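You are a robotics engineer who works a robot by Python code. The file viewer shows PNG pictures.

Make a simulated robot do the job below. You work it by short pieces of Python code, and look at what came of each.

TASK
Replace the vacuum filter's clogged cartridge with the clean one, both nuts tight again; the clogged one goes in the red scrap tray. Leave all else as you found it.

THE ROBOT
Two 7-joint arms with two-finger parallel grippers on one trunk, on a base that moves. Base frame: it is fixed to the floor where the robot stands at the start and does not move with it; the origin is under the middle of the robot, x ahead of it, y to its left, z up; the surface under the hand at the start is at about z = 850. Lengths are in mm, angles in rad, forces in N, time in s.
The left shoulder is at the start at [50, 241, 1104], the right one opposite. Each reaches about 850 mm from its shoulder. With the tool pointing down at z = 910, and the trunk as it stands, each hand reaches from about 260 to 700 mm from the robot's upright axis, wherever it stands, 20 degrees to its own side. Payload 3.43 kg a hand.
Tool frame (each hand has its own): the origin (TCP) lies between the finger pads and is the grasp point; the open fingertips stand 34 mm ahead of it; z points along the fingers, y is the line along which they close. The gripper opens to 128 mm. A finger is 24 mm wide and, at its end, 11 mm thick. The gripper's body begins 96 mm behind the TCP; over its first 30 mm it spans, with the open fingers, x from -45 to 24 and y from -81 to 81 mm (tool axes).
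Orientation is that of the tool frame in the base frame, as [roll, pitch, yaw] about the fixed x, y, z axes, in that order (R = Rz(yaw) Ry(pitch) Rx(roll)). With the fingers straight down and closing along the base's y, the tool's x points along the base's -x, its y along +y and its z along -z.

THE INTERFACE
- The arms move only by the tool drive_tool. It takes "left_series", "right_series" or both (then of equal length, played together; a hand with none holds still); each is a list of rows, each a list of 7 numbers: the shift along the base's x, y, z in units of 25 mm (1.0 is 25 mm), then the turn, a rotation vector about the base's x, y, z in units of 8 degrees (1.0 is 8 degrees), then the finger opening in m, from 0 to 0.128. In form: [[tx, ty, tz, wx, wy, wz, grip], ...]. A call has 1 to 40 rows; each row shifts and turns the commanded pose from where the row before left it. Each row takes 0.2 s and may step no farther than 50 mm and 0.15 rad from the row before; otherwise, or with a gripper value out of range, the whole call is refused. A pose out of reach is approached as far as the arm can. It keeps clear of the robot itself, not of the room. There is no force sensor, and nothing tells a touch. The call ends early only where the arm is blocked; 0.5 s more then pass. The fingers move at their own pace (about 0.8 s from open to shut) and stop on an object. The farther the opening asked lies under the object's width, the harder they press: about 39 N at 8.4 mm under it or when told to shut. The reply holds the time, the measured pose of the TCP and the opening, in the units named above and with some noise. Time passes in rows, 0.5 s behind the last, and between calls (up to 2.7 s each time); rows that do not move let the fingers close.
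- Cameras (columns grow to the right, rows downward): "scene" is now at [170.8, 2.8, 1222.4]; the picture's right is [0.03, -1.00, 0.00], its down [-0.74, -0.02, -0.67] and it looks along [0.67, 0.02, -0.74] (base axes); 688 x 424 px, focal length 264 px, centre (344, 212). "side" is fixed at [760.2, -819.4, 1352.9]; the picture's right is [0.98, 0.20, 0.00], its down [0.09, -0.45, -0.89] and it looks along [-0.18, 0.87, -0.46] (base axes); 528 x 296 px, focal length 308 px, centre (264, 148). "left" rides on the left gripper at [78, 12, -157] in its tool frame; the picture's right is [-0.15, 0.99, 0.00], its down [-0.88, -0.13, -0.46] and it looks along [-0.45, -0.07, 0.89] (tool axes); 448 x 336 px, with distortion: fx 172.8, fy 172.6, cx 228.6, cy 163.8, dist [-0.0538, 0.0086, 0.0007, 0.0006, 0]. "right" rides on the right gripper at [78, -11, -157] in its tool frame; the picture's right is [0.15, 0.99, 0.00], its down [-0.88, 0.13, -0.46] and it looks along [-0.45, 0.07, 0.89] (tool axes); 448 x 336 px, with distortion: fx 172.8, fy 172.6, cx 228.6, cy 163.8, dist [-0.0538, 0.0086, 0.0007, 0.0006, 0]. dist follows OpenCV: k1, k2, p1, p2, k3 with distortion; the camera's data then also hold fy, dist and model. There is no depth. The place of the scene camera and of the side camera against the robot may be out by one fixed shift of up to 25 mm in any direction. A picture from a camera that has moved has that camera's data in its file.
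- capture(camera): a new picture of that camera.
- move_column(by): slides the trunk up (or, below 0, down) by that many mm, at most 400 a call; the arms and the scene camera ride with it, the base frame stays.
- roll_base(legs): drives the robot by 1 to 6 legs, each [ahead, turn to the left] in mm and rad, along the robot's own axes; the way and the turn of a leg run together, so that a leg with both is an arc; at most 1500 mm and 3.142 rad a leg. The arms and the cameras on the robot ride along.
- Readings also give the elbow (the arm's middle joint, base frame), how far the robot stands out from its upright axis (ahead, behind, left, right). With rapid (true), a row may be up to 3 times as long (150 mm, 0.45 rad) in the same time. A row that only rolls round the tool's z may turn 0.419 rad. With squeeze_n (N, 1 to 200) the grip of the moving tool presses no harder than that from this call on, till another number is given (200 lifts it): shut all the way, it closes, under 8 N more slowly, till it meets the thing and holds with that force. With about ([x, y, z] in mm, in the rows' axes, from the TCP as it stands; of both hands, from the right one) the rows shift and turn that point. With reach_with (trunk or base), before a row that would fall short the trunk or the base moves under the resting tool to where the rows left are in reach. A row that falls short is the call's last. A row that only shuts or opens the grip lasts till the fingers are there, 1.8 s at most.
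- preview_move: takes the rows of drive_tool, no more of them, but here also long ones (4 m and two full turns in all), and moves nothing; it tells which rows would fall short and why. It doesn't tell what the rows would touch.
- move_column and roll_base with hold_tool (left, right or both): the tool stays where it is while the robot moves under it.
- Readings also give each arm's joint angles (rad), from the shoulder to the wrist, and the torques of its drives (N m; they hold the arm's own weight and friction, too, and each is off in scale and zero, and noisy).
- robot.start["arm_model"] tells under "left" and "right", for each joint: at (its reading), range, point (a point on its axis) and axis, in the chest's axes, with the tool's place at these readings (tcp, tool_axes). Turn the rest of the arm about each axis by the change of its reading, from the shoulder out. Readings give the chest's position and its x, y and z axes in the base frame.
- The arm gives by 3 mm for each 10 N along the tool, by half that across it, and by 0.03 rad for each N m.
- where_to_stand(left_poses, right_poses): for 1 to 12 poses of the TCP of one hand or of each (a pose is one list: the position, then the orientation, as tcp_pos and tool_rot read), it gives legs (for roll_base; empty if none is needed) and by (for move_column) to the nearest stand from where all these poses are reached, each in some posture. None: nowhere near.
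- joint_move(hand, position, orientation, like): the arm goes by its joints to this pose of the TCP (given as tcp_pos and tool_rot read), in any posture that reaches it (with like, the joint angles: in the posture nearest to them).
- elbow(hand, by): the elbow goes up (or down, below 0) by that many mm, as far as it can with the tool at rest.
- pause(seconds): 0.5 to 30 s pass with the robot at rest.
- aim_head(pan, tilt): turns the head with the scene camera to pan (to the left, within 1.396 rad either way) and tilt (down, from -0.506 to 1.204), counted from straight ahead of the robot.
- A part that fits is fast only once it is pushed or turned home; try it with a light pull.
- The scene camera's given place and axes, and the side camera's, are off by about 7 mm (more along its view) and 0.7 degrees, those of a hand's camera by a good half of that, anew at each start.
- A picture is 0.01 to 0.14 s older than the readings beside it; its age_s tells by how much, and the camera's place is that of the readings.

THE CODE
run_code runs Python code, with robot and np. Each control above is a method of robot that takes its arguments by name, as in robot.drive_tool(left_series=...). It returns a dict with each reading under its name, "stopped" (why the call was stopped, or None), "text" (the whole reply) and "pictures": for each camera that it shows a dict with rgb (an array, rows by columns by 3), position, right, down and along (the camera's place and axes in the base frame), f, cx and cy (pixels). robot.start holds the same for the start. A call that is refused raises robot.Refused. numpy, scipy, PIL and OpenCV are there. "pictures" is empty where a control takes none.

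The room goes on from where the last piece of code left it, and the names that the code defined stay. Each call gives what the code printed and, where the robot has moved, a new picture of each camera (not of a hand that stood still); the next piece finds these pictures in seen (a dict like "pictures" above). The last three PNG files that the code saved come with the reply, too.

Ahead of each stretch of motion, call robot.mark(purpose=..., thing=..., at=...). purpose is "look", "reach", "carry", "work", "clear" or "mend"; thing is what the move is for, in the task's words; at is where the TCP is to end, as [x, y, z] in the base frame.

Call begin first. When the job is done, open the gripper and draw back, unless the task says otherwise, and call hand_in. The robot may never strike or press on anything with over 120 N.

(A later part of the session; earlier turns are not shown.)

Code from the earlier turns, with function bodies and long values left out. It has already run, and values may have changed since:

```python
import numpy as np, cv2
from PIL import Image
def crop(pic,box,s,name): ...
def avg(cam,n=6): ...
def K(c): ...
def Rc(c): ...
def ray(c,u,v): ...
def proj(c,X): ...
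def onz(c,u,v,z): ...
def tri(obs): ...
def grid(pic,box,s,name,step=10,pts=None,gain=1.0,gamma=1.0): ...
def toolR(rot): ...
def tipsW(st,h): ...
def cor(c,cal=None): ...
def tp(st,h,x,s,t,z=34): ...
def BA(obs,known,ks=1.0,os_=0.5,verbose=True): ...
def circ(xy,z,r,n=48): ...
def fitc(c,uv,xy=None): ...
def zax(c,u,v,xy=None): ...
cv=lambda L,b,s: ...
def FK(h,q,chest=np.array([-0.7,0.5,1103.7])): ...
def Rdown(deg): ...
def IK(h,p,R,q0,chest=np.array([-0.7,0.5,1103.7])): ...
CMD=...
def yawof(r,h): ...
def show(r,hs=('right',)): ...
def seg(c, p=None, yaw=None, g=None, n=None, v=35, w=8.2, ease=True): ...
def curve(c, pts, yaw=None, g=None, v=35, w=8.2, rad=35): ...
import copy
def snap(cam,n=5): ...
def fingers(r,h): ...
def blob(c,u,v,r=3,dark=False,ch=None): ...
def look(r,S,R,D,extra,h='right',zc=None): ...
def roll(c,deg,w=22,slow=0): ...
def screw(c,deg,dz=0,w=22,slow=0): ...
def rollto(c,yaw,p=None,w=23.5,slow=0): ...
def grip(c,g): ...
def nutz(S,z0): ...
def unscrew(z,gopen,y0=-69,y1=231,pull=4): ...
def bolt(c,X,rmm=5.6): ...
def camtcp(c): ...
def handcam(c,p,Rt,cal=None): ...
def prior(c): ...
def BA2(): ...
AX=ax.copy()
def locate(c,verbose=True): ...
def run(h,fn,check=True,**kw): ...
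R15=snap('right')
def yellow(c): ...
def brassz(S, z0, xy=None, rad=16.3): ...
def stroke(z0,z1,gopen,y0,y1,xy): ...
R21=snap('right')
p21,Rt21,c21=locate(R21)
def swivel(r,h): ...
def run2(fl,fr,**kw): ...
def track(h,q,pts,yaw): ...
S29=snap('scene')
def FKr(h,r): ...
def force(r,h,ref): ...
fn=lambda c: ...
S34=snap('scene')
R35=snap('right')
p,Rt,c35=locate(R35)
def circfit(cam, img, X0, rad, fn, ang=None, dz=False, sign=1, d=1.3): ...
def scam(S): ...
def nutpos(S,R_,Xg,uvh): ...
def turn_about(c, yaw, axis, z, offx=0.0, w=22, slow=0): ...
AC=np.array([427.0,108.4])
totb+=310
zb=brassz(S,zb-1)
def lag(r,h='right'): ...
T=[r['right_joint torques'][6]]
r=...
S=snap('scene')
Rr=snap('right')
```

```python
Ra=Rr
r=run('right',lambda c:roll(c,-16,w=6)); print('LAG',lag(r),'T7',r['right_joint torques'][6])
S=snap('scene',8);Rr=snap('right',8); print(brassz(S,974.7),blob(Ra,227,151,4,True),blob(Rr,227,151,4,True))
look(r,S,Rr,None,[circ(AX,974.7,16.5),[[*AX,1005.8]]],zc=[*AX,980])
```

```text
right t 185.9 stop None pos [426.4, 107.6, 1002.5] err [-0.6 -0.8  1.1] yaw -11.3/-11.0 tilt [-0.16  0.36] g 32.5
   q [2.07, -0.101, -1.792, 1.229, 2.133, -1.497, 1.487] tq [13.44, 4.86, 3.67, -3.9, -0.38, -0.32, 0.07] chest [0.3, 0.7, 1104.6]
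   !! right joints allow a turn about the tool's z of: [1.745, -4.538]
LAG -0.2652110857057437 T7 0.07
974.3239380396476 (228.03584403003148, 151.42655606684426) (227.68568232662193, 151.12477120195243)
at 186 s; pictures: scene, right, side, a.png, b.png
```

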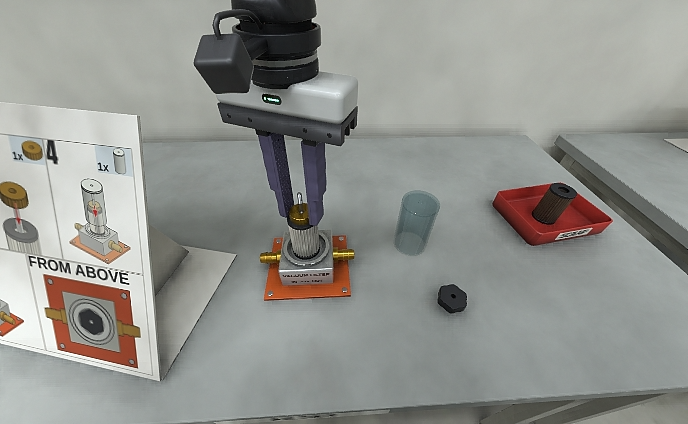

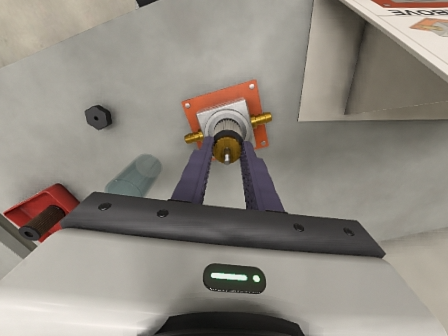

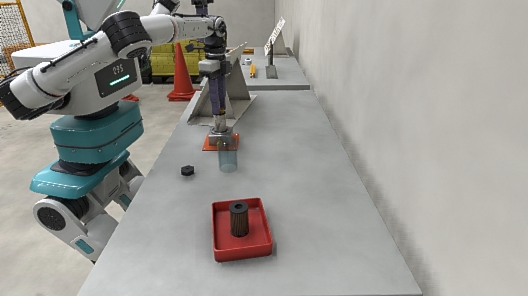

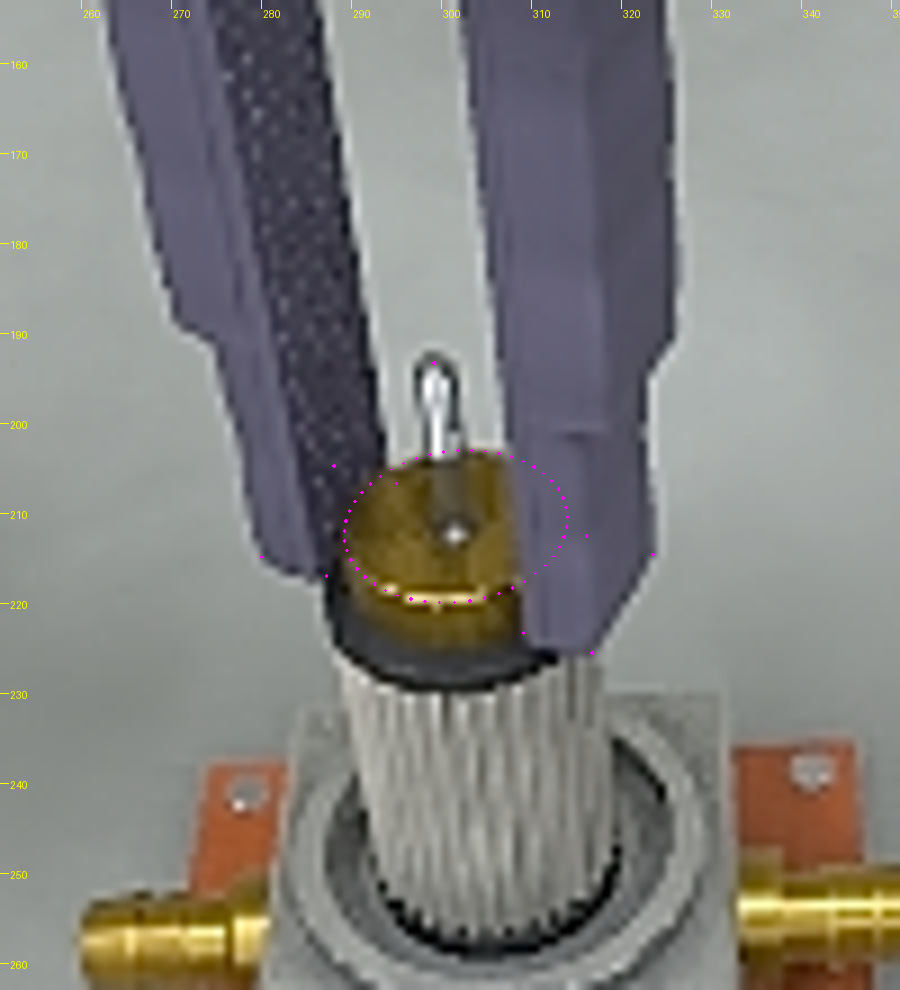

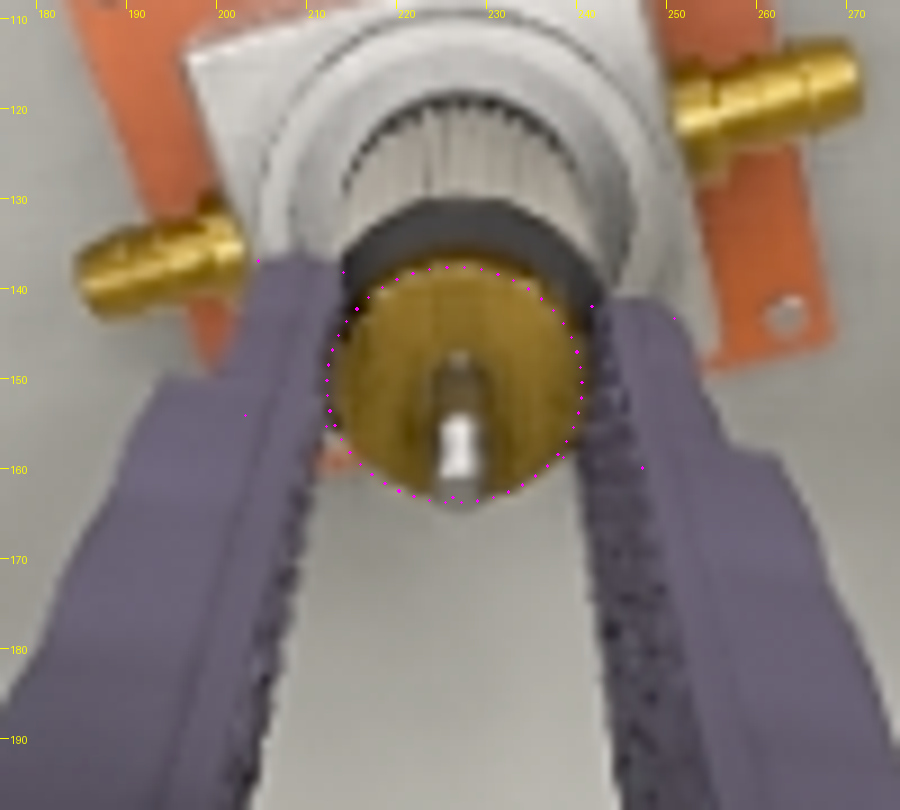

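```python
Sk=[S]
for i in range(2):
    r=run('right',lambda c:roll(c,-4,w=4)); print('LAG',lag(r),'T7',r['right_joint torques'][6]); Sk.append(snap('scene',8))
    if r['right_joint torques'][6]>0.4: break
ims=[grid(s,(284,198,320,232),13,None,0) for s in Sk]
W=Image.new('RGB',(sum(i.width for i in ims),ims[0].height)); x=0
for i in ims: W.paste(i,(x,0)); x+=i.width
W.save('a.png')
```

```text
right t 186.3 stop None pos [427.8, 108.2, 1002.6] err [ 0.8 -0.2  1.2] yaw -14.6/-15.0 tilt [-0.    0.21] g 32.3
   q [2.073, -0.105, -1.799, 1.227, 2.138, -1.496, 1.545] tq [13.02, 4.23, 2.96, -3.95, -0.43, -0.73, 0.26] chest [0.2, 0.8, 1104.7]
   !! right joints allow a turn about the tool's z of: [1.571, -4.538]
LAG 0.35541383001631743 T7 0.26
right t 186.9 stop None pos [427.9, 108.1, 1002.7] err [ 0.9 -0.3  1.3] yaw -18.4/-19.0 tilt [0.19 0.39] g 32.2
   q [2.079, -0.101, -1.803, 1.232, 2.142, -1.489, 1.607] tq [12.97, 4.68, 2.64, -4.55, -0.58, -0.82, 0.57] chest [0.2, 0.8, 1104.6]
   !! right joints allow a turn about the tool's z of: [1.571, -4.712]
LAG 0.6318290416984382 T7 0.57
at 187 s; pictures: scene, right, side, a.png
```

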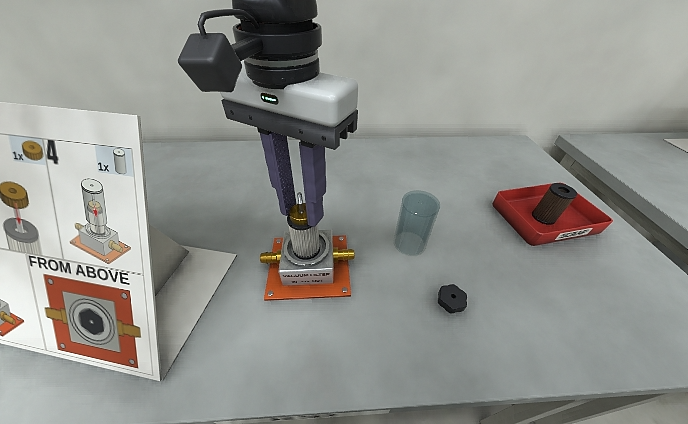

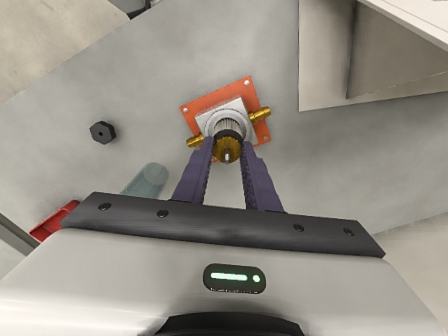

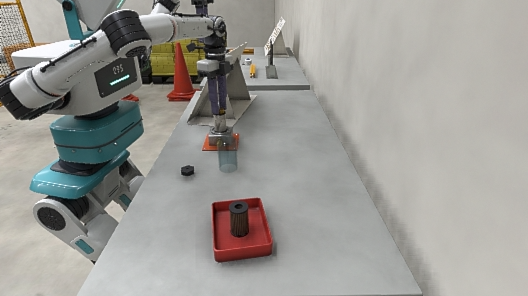

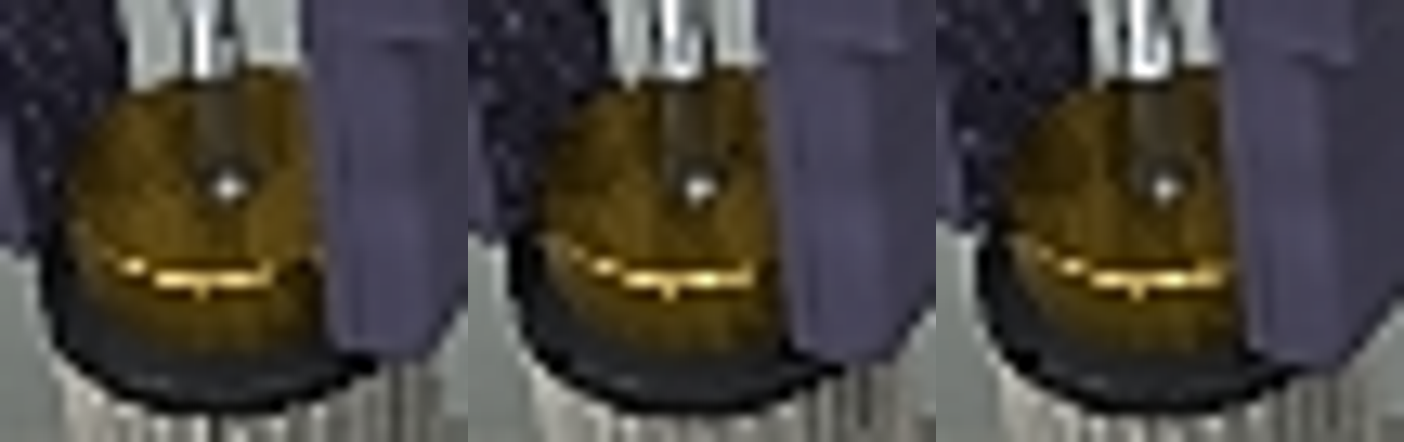

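```python
def hole(c,u,v):
    a=c['rgb'].astype(np.float32).mean(2); a=a-cv2.GaussianBlur(a,(0,0),3)
    d=dict(c); d['rgb']=np.dstack([a]*3); return blob(d,u,v,2)
o=[(cor(S34),*hole(S34,420,202.2)),(c35,*hole(R35,*proj(c35,[504,-57.5,948])[0])),(c21,*hole(R21,*proj(c21,[504,-57.5,948])[0])),(cor(S29),*hole(S29,358.6,195))]
BW,res=tri(o); print(BW,np.round(res,1).tolist())
robot.mark(purpose="clear",thing="brass nut",at=[427,108,1050])
r=run('right',lambda c:grip(c,0.05)+seg(c,[427,108.4,1030],n=2,ease=False))
robot.mark(purpose="reach",thing="bowl",at=[float(BW[0]),float(BW[1]),952.5])
r=run('right',lambda c:curve(c,[[427,108.4,1066],[BW[0]+0.5,BW[1]+1,1050],[BW[0]+0.5,BW[1]+1,993]],yaw=100,g=0.08,v=22,rad=35))
S42=snap('scene');R42=snap('right');p42,Rt42,c42=locate(R42)
grid(R42,(185,105,275,185),10,'a.png',10,proj(c42,np.vstack([circ(BW,949.3,28.3),[[*BW[:2],949.3]]])))
grid(S42,(265,180,355,275),10,'b.png',10,proj(cor(S42),np.vstack([circ(AX,974.5,16.5),[[*AX,1005.8]]])),gamma=0.8)
print(brassz(S42,974.5))
```

```text
[505.8  -58.84 945.58] [[0.4, -0.1], [-0.6, 0.1], [-0.3, -0.5], [-0.1, -0.2]]
right t 188.2 stop None pos [426.8, 105.6, 1032.1] err [-0.2 -2.8  2.1] yaw -18.8/-19.0 tilt [ 0.19 -0.16] g 50.4
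   q [2.128, -0.113, -1.787, 1.18, 2.182, -1.548, 1.59] tq [12.22, 4.14, 3.97, -3.75, -0.21, 0.25, 0.05] chest [0.2, 0.4, 1104.7]
   !! right joints allow a turn about the tool's z of: [1.571, -4.712]
right t 191.7 stop None pos [508.6, -59.6, 993.8] err [ 2.3  -1.76  0.8 ] yaw 100.2/100.0 tilt [-0.2  -0.04] g 80.3
   q [1.883, 0.337, -1.642, 1.361, 1.857, -1.663, -0.682] tq [14.31, -0.28, 5.16, -2.28, -0.14, 0.18, 0.06] chest [0.3, 0.4, 1105.3]
   !! right joints allow a turn about the tool's z of: [4.014, -2.269]
located [507.34 -59.43 992.9 ] prior [507.76 -59.44 992.85] tilt [-0.25  0.01] bolts 1 res 0.08
974.2986445703588
at 192 s; pictures: scene, right, side, a.png, b.png
```

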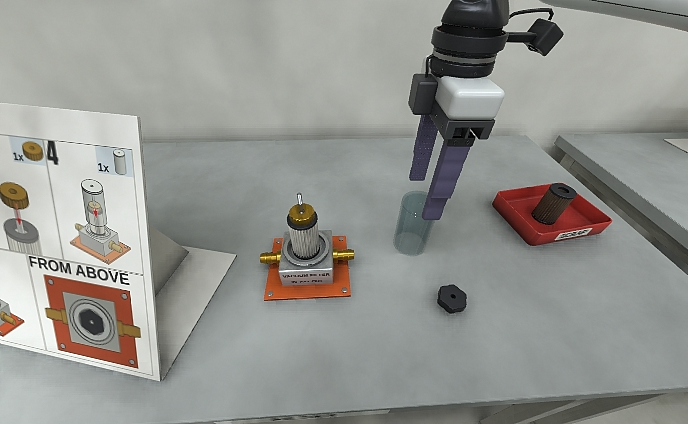

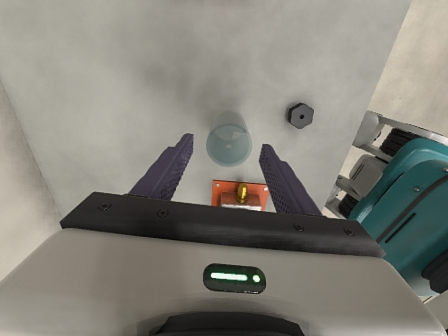

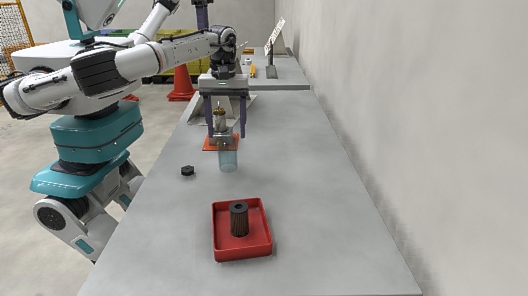

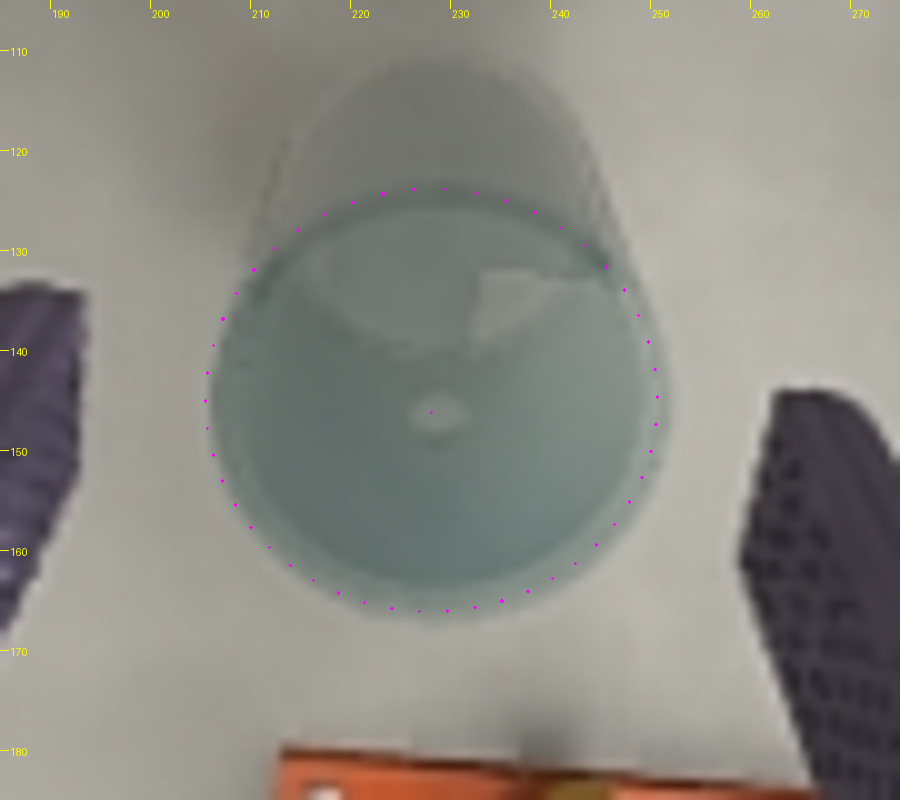

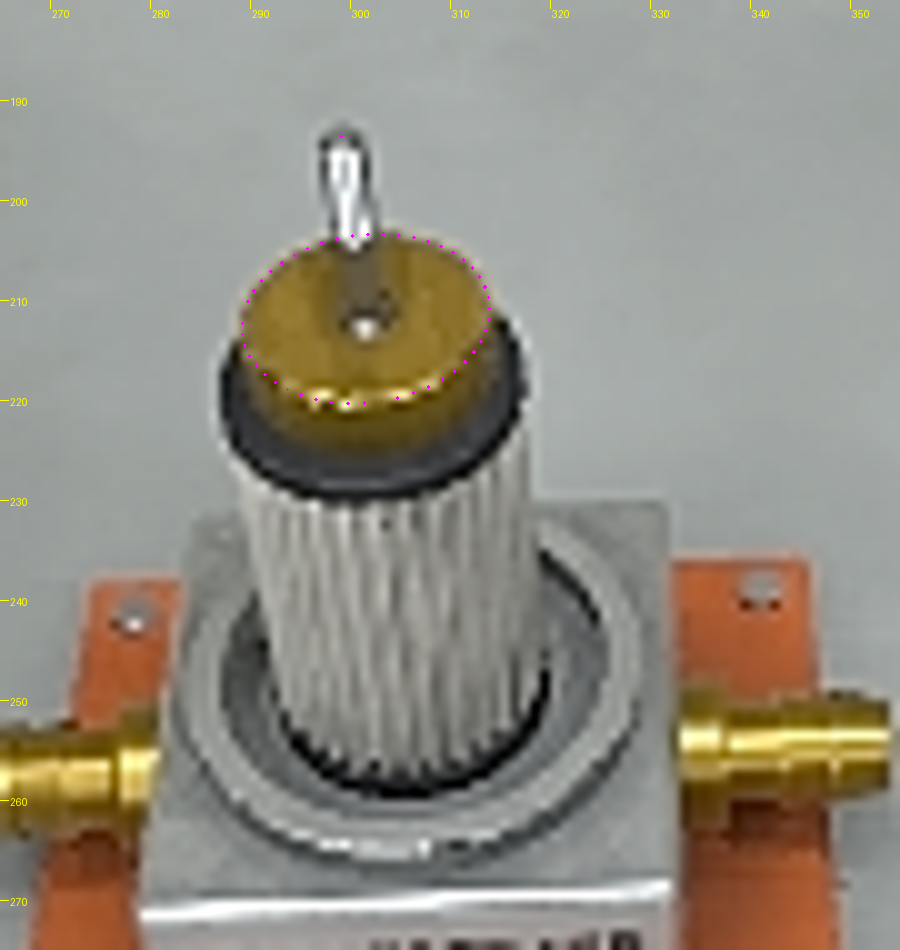

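```python
Xb=onz(c42,*hole(R42,228.9,146.3),947); print(Xb)
d=Xb[:2]-p42[:2]
r=run('right',lambda c:seg(c,[c['p'][0]+0.75*d[0],c['p'][1]+0.9*d[1],952.5],n=5)+grip(c,0.0),squeeze_n=28)
S43=snap('scene');R43=snap('right',8);p43,Rt43,c43=locate(R43)
uvb=hole(R43,227,158); Xb2=onz(c43,*uvb,947); HB=Rt43.T@(Xb2-p43); print(uvb,Xb2,HB,'before',hole(R15,227,158))
grid(R43,(185,110,275,190),10,'a.png',10,proj(c43,np.vstack([circ(Xb2,949.3,28.5),circ(Xb2,849.3,28.5),[Xb2]])))
c=copy.deepcopy(CMD['right']); rows=curve(c,[[505,-58,1060],[470,15,1124],[*AC,1124],[*AC,1112]],yaw=200,v=22,rad=25)+seg(c,[*AC,995],n=6); print(len(rows),robot.preview_move(right_series=rows)['text'])
```

```text
[504.87 -57.93 947.  ]
right t 195.4 stop None pos [505.3, -57.2, 953.8] err [ 0.85 -0.71  1.3 ] yaw 99.8/100.0 tilt [-0.22  0.08] g 57.5
   q [1.815, 0.353, -1.663, 1.419, 1.805, -1.6, -0.646] tq [13.99, -0.11, 5.15, -1.87, -0.23, 0.26, 0.01] chest [0.2, 0.4, 1105.3]
   !! right joints allow a turn about the tool's z of: [4.014, -2.269]
located [503.75 -57.4  952.62] prior [504.3  -57.44 952.53] tilt [-0.31  0.08] bolts 1 res 0.08
(226.80319643178544, 157.50194821289298) [504.29 -58.47 947.  ] [ 1.16 -0.37  5.62] before (227.1769200356154, 157.9786066261439)
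21 every row is in reach
at 195 s; pictures: scene, right, side, a.png
```

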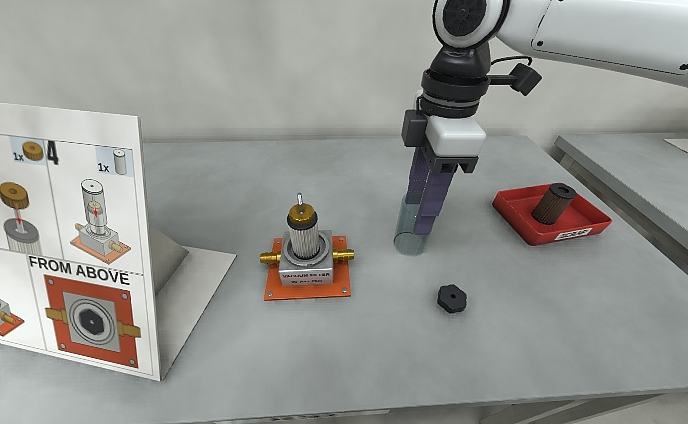

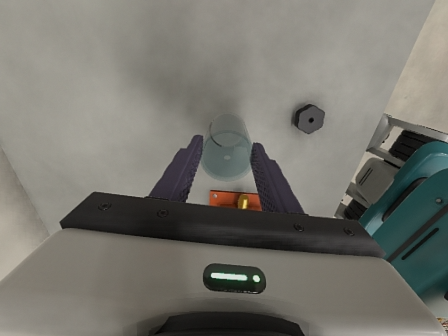

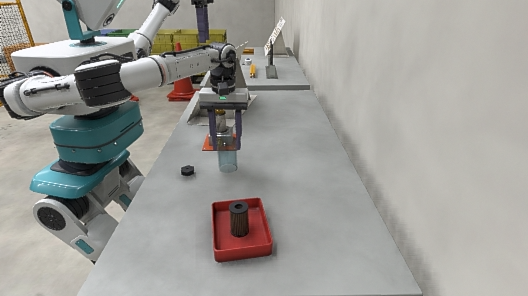

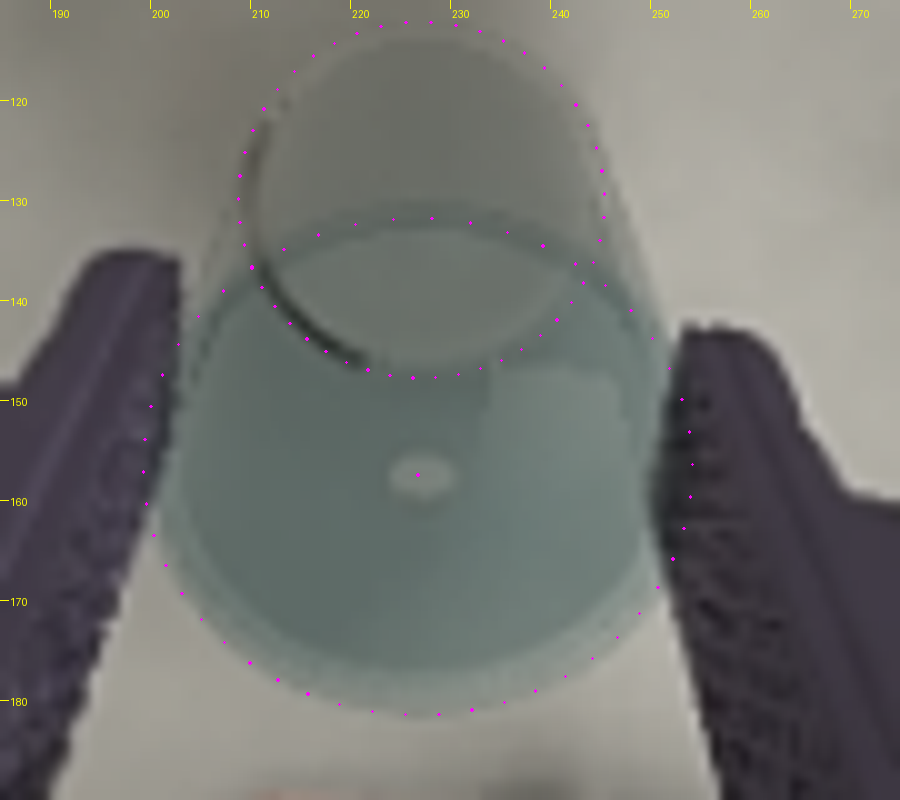

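```python
robot.mark(purpose="carry",thing="bowl",at=[425.8,107.1,997])
T0=[426.2,108.5]
r=run('right',lambda c:curve(c,[[505,-58,1060],[470,15,1124],[*T0,1124],[*T0,1112]],yaw=200,v=22,rad=25))
S44=snap('scene');R44=snap('right');p44,Rt44,c44=locate(R44); r44=r
bot=p44+Rt44@[1.1,-0.2,103.3]; print('rim centre',bot)
look(r,S44,None,snap('side'),[circ(bot,bot[2],28.5),[[*AX,1005.8]]],zc=[*AX,1030])
```

```text
right t 198.9 stop None pos [425.4, 105.2, 1110.4] err [-0.8 -3.3 -1.6] yaw -160.3/-160.0 tilt [ 0.18 -0.16] g 57.5
   q [2.094, -0.164, -1.491, 0.958, 2.011, -1.85, -2.241] tq [11.75, 4.22, 3.7, -2.67, -0.28, 0.36, 0.07] chest [-0.2, -0.3, 1104.9]
   !! right joints allow a turn about the tool's z of: [4.363, -0.698]
located [ 425.14  105.51 1111.05] prior [ 424.92  105.79 1111.  ] tilt [ 0.14 -0.16] bolts 2 res 0.11
rim centre [ 426.37  105.78 1007.75]
at 199 s; pictures: scene, right, side, a.png, c.png
```

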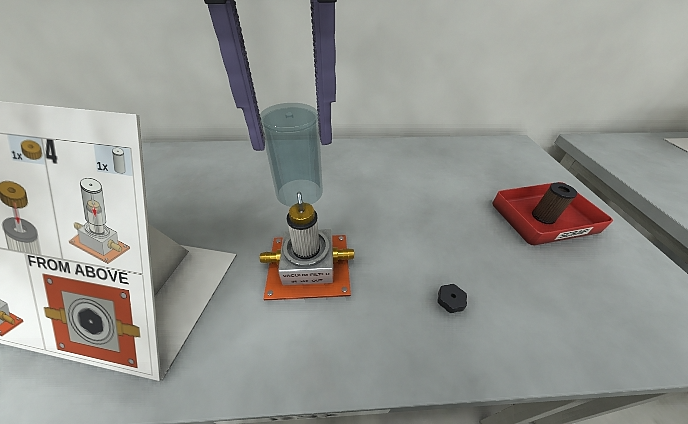

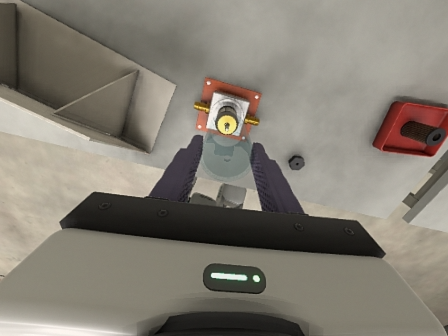

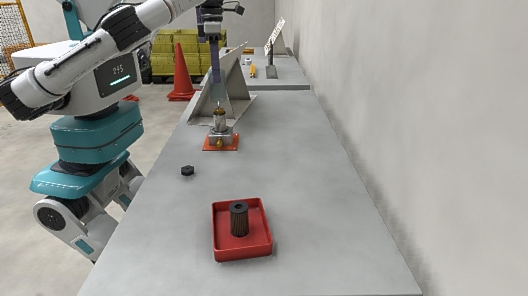

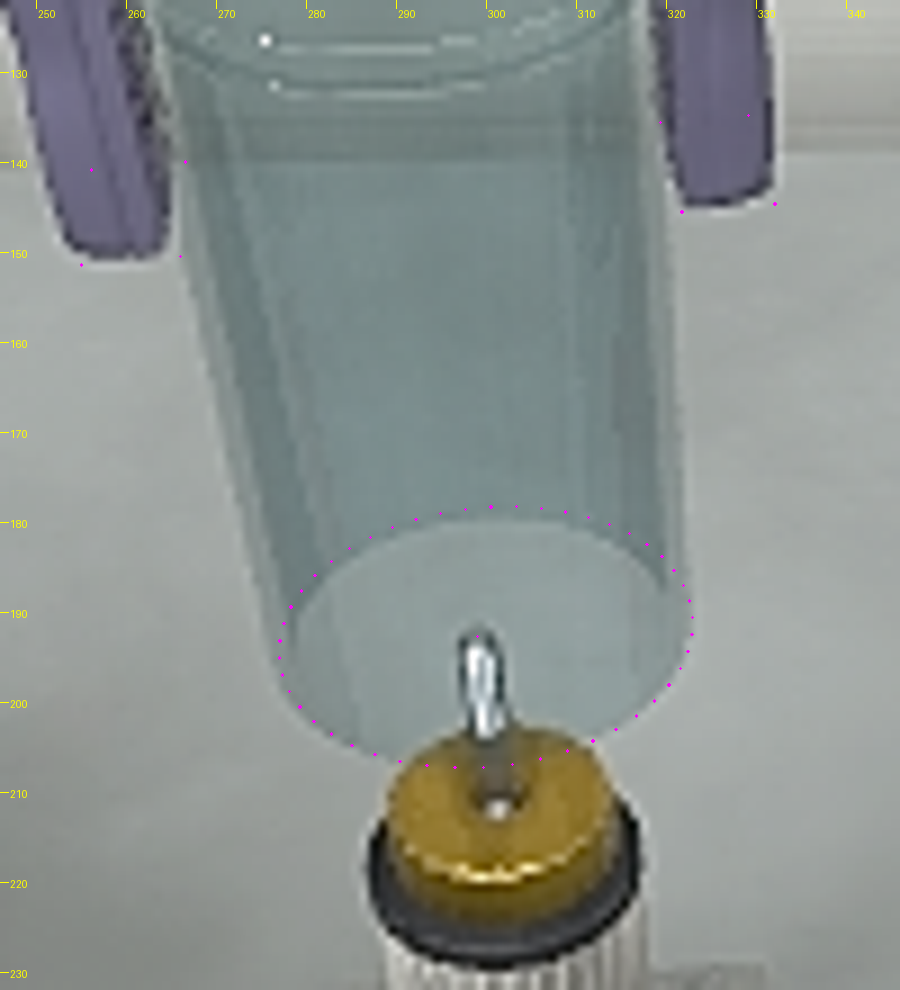

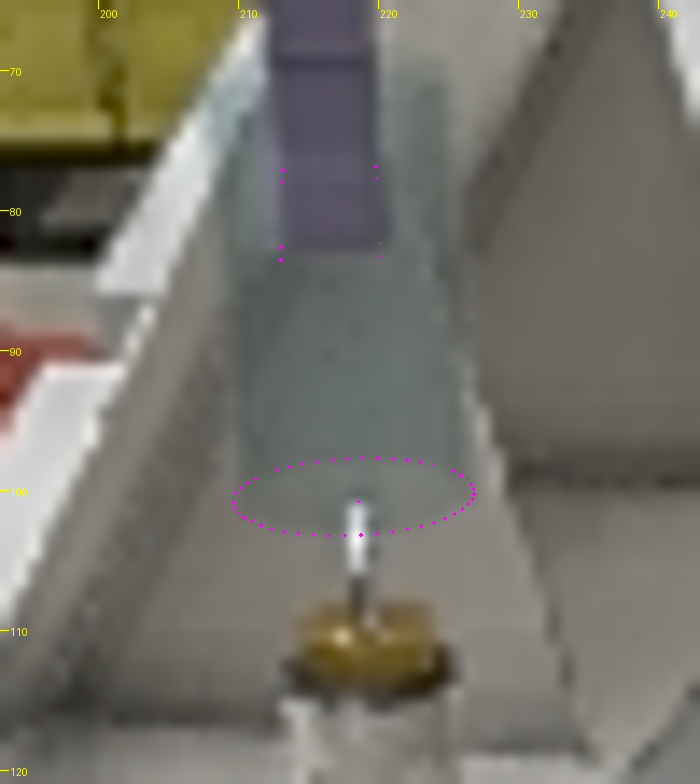

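```python
r=run('right',lambda c:seg(c,[426.4,109.6,1020],n=6)); print(force(r,'right',r44)); r45=r
S45=snap('scene',8);R45=snap('right',8);p45,Rt45,c45=locate(R45)
H=p45+Rt45@[1.1,-0.2,5.6]; print('hole',H,'off',H[:2]-AX)
grid(R45,(205,135,250,180),20,'b.png',5,proj(c45,np.vstack([[[*AX,1005.8]],[[*AX,H[2]]],[H]])))
grid(S45,(270,165,330,225),16,'a.png',5,proj(cor(S45),np.vstack([circ(AX,H[2]+2.3,28.5),[[*AX,1005.8]],[[*AX,H[2]]]])))
```

```text
right t 200.5 stop None pos [428.3, 107.4, 1020.8] err [ 1.9 -2.2  0.8] yaw -160.2/-160.0 tilt [-0.   -0.16] g 57.5
   q [1.948, -0.098, -1.564, 1.185, 1.929, -1.684, -2.145] tq [12.56, 2.99, 4.78, -2.58, -0.25, 0.3, 0.02] chest [0.3, -0.5, 1104.8]
   !! right joints allow a turn about the tool's z of: [4.538, -0.873]
[-1.58  1.81  2.06]
located [ 427.25  106.37 1020.68] prior [ 427.49  107.08 1020.56] tilt [ 0.02 -0.18] bolts 2 res 0.12
hole [ 428.22  106.91 1015.08] off [ 1.42 -0.64]
at 200 s; pictures: scene, right, side, b.png, a.png
```

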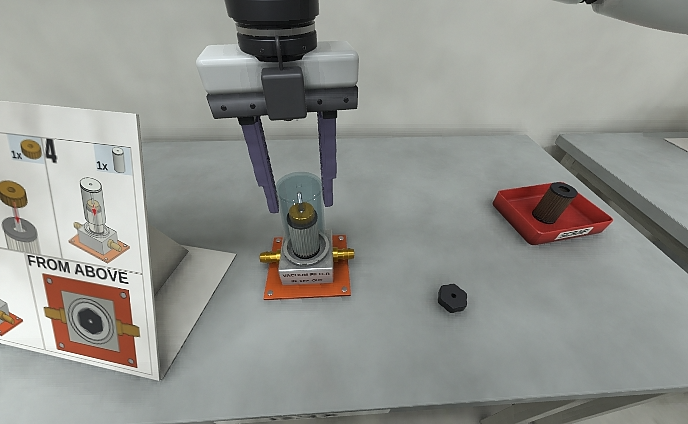

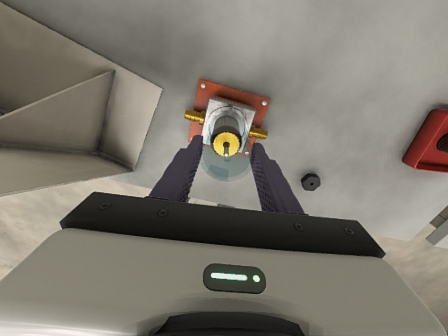

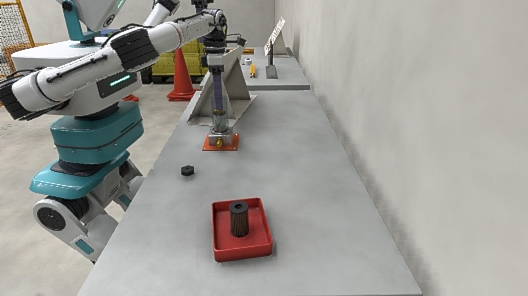

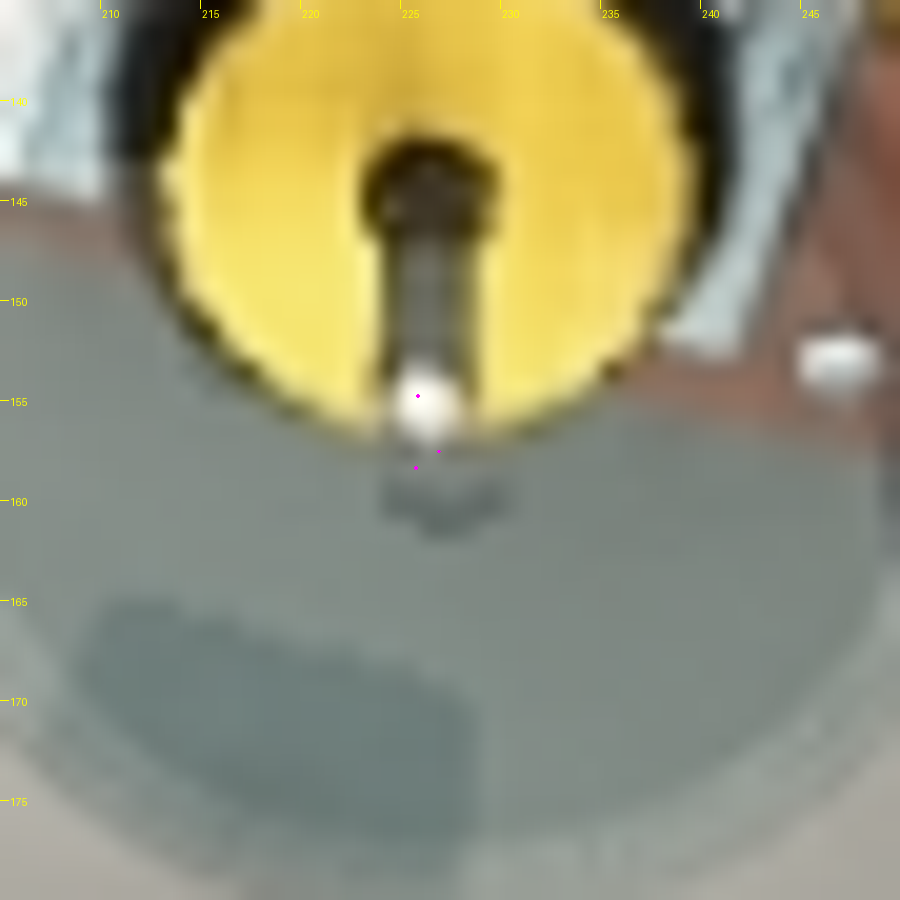

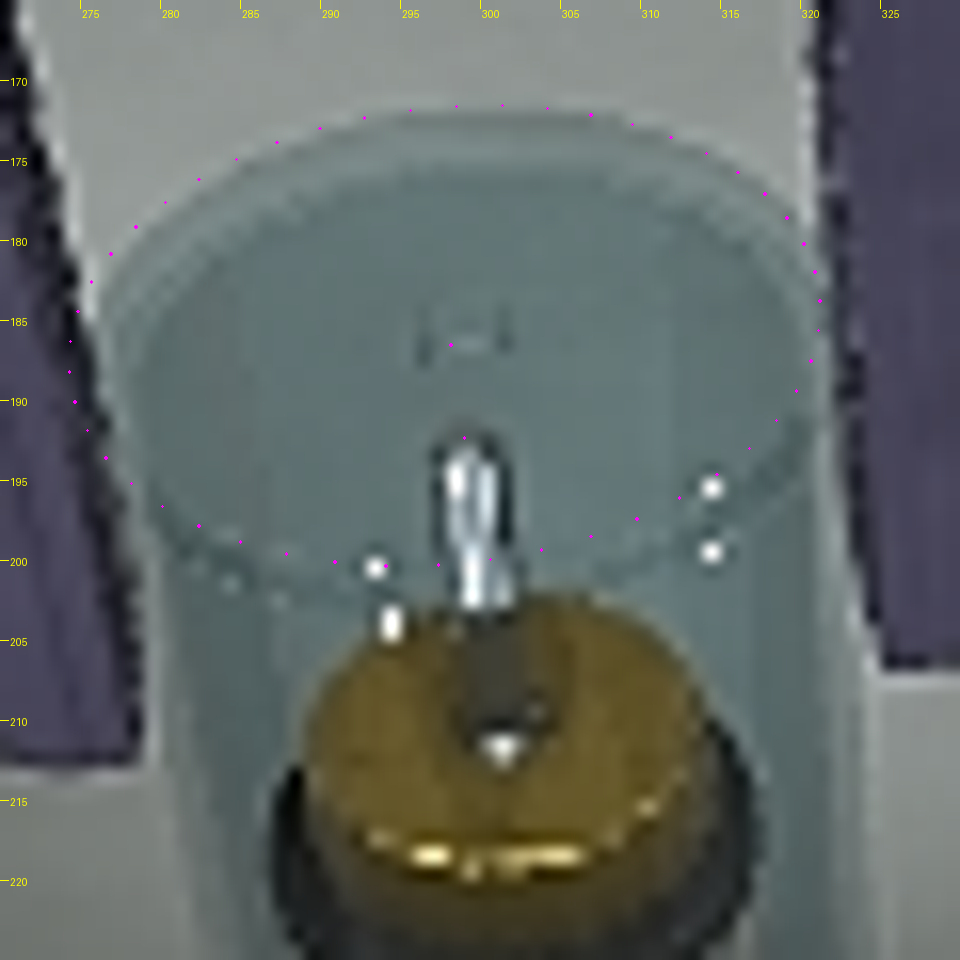

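```python
r=run('right',lambda c:seg(c,c['p']+[-0.3,0.9,-3],n=1)+seg(c,c['p']+[0,0,-9],n=3,ease=False)); print(force(r,'right',r45))
S46=snap('scene',8);R46=snap('right',8);p46,Rt46,c46=locate(R46)
H=p46+Rt46@[1.1,-0.2,5.6]; print('hole',H,'off',H[:2]-AX)
grid(R46,(205,135,250,180),20,'b.png',5,proj(c46,np.vstack([[[*AX,1005.8]],[H]])))
look(r,S46,None,None,[circ(AX,H[2]+2.3,28.5),circ(AX,H[2]-97.7,28.5),[[*AX,1005.8]]],zc=[*AX,955])
```

```text
right t 201.7 stop None pos [426.9, 107.7, 1008.3] err [ 0.8 -2.8  0.3] yaw -160.2/-160.0 tilt [-0.   -0.16] g 57.5
   q [1.929, -0.094, -1.573, 1.208, 1.915, -1.665, -2.131] tq [12.43, 2.11, 4.83, -3.02, -0.24, 0.26, -0.03] chest [0.3, -0.6, 1104.8]
   !! right joints allow a turn about the tool's z of: [4.538, -0.873]
[ 0.21  1.57 -0.59]
located [ 425.48  107.33 1008.66] prior [ 425.85  107.65 1008.52] tilt [ 0.07 -0.21] bolts 2 res 0.1
hole [ 426.45  107.87 1003.06] off [-0.34  0.32]
at 202 s; pictures: scene, right, side, b.png, a.png
```

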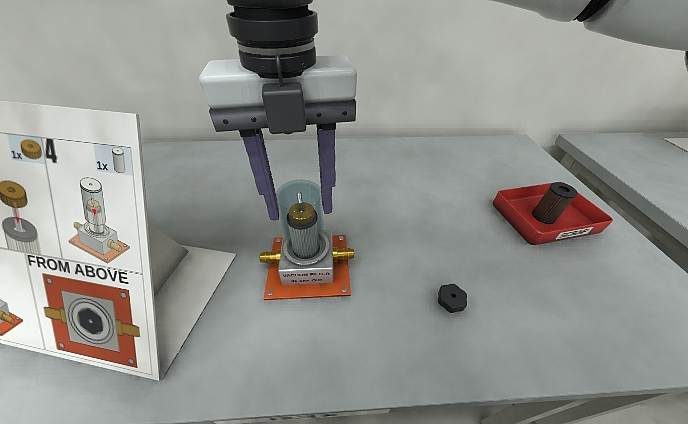

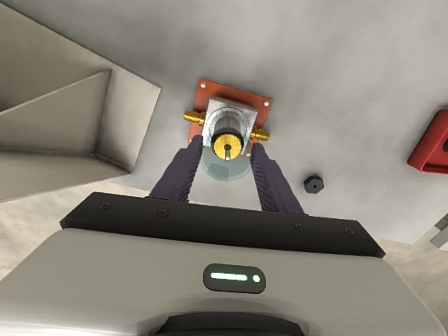

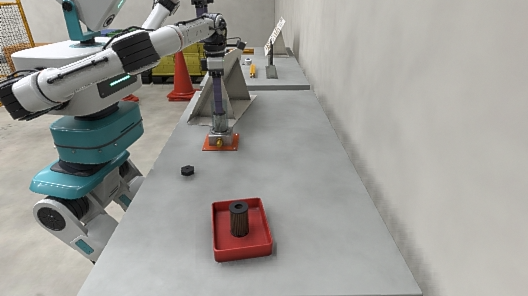

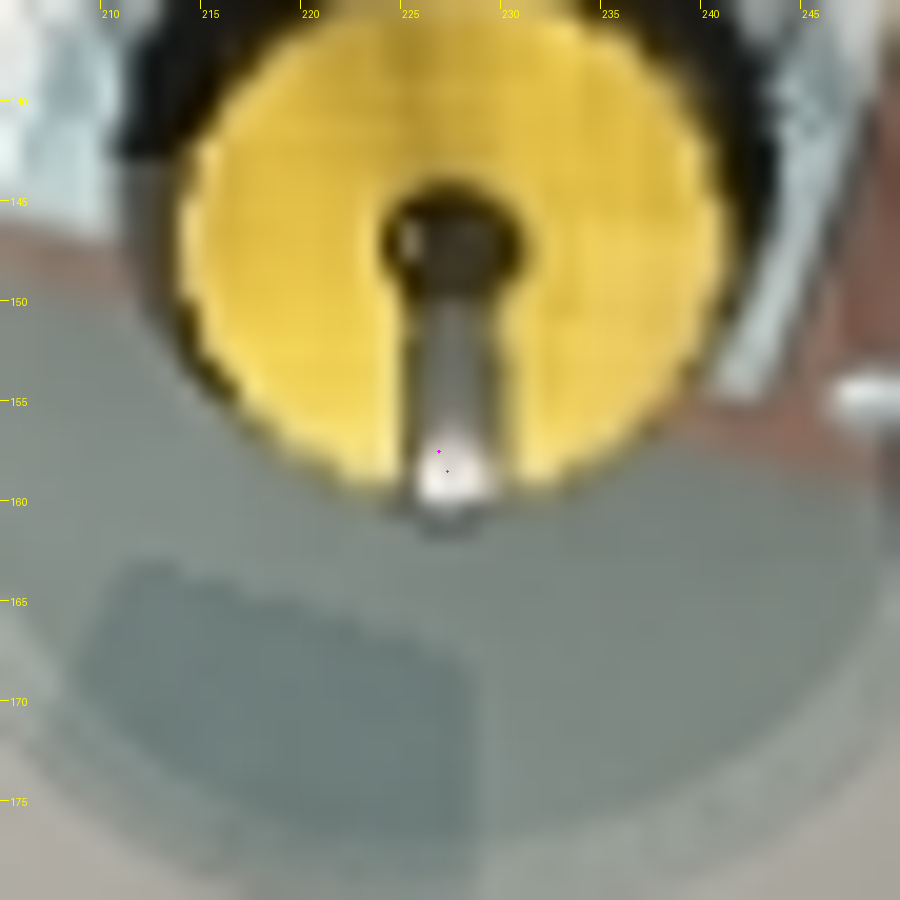

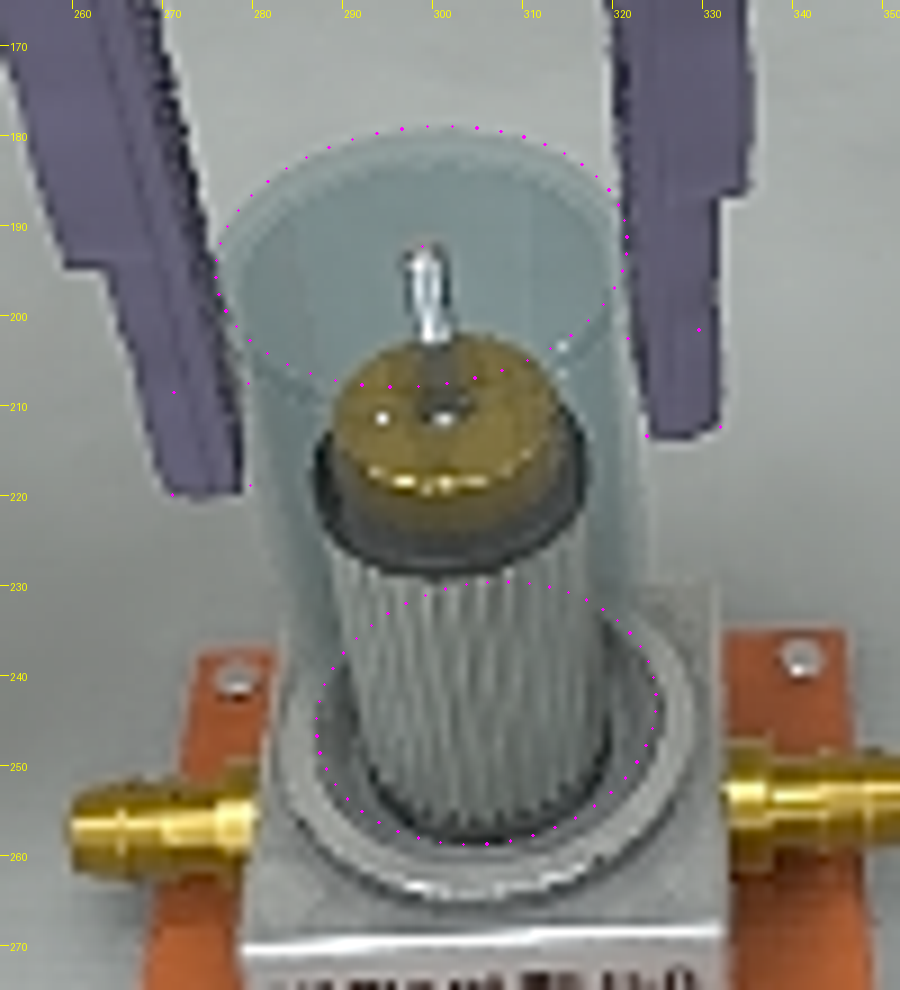

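```python
r46=r
robot.mark(purpose="work",thing="bowl",at=[425.8,107.1,997.5])
r=run('right',lambda c:seg(c,c['p']+[0.2,-0.3,-14.5],n=4,ease=False)); print(force(r,'right',r46))
S47=snap('scene',8);R47=snap('right',8);p47,Rt47,c47=locate(R47)
H=p47+Rt47@[1.1,-0.2,5.6]; print('hole',H,'off',H[:2]-AX)
look(r,S47,None,None,[circ(AX,994.3,28.5),circ(AX,894.3,28.5),[[*AX,1005.8]]],zc=[*AX,950])
```

```text
right t 202.8 stop None pos [426.8, 107.1, 1004.1] err [ 0.5 -3.1 10.6] yaw -160.3/-160.0 tilt [0.24 0.85] g 57.5
   q [1.925, -0.077, -1.588, 1.236, 1.918, -1.63, -2.126] tq [4.69, -1.55, -0.6, 0.52, 0.15, 0.3, 0.09] chest [-2.0, -1.7, 1105.9]
   !! right joints allow a turn about the tool's z of: [4.538, -0.873]
[ -3.4    0.4  -20.33]
located [ 425.67  106.26 1004.02] prior [ 425.85  107.1  1003.86] tilt [0.24 0.79] bolts 2 res 0.09
hole [426.67 106.89 998.43] off [-0.13 -0.65]
at 203 s; pictures: scene, right, side, a.png
```

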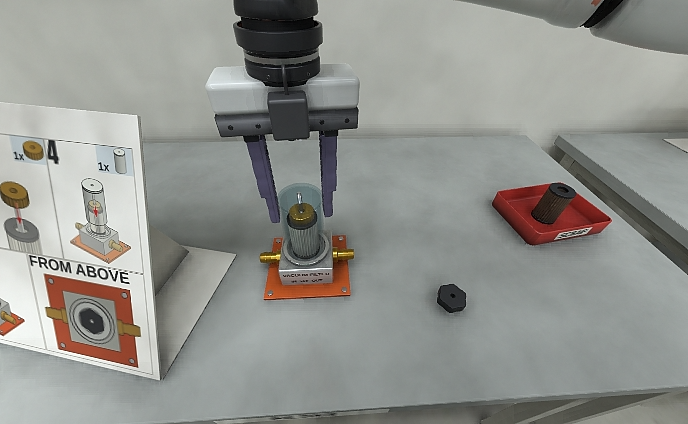

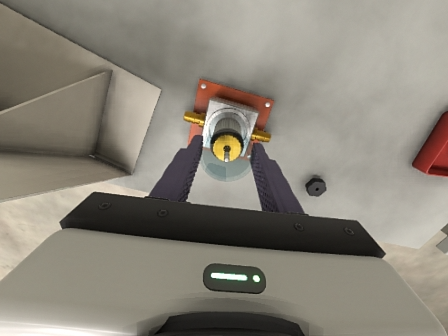

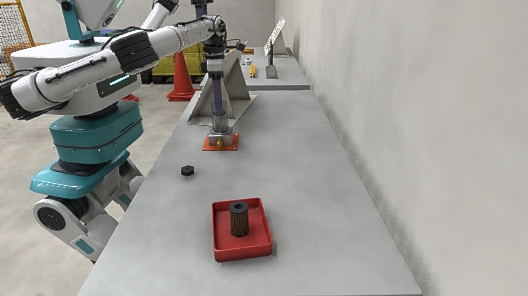

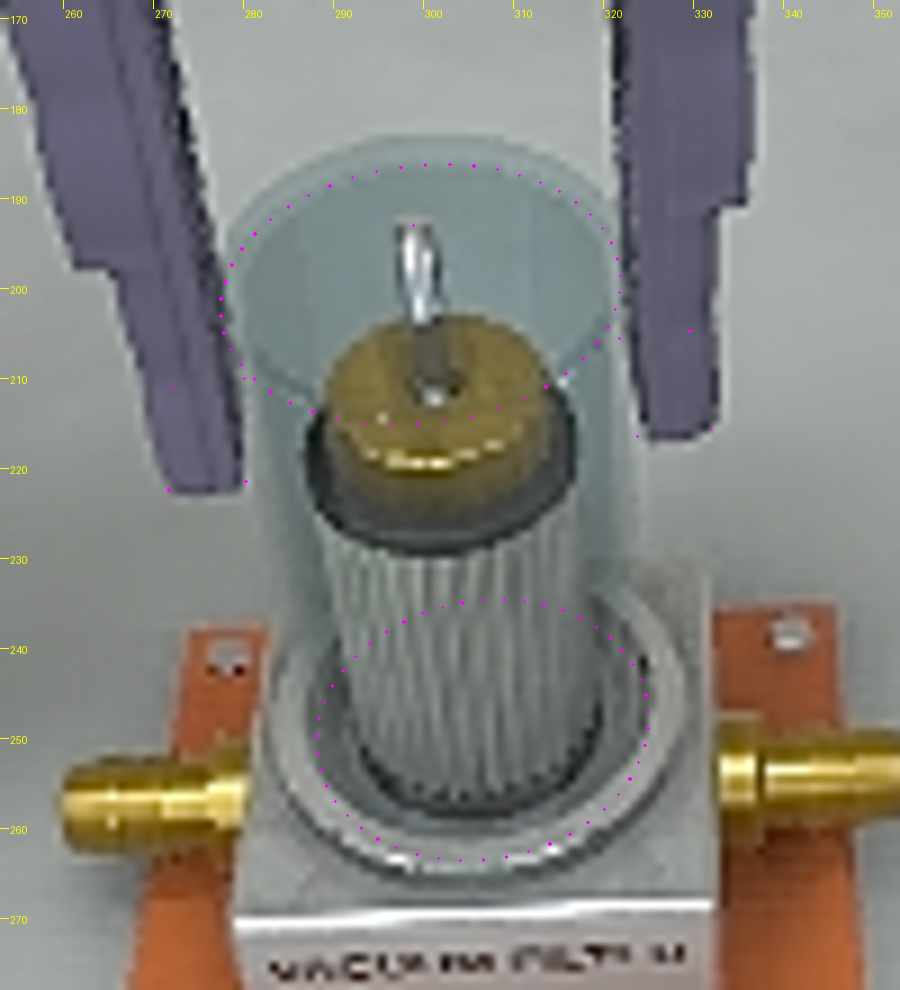

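```python
def rim(p,Rt,rad=28.5,z=103.3,o=(1.1,-0.2)):
    a=np.linspace(0,2*np.pi,48,endpoint=False); return np.array([p+Rt@[o[0]+rad*np.cos(t),o[1]+rad*np.sin(t),z] for t in a])
def two(ims,name):
    W=Image.new('RGB',(sum(i.width for i in ims),max(i.height for i in ims))); x=0
    for i in ims: W.paste(i,(x,0)); x+=i.width
    W.save(name)
two([grid(s,(276,225,336,275),13,None,5,gamma=0.9) for s in (S46,S47)],'a.png')
two([grid(s,(198,100,258,150),13,None,5,gamma=1.5) for s in (R46,R47)],'b.png')
two([grid(R43,(198,100,258,150),13,None,5,proj(c43,rim(p43,Rt43))),grid(R44,(198,100,258,150),13,None,5,gamma=1.5)],'c.png')
print(rim(p46,Rt46).mean(0),rim(p47,Rt47).mean(0))
```

```text
[426.57 107.51 905.36] [427.07 108.24 900.74]
at 203 s; pictures: a.png, b.png, c.png
```

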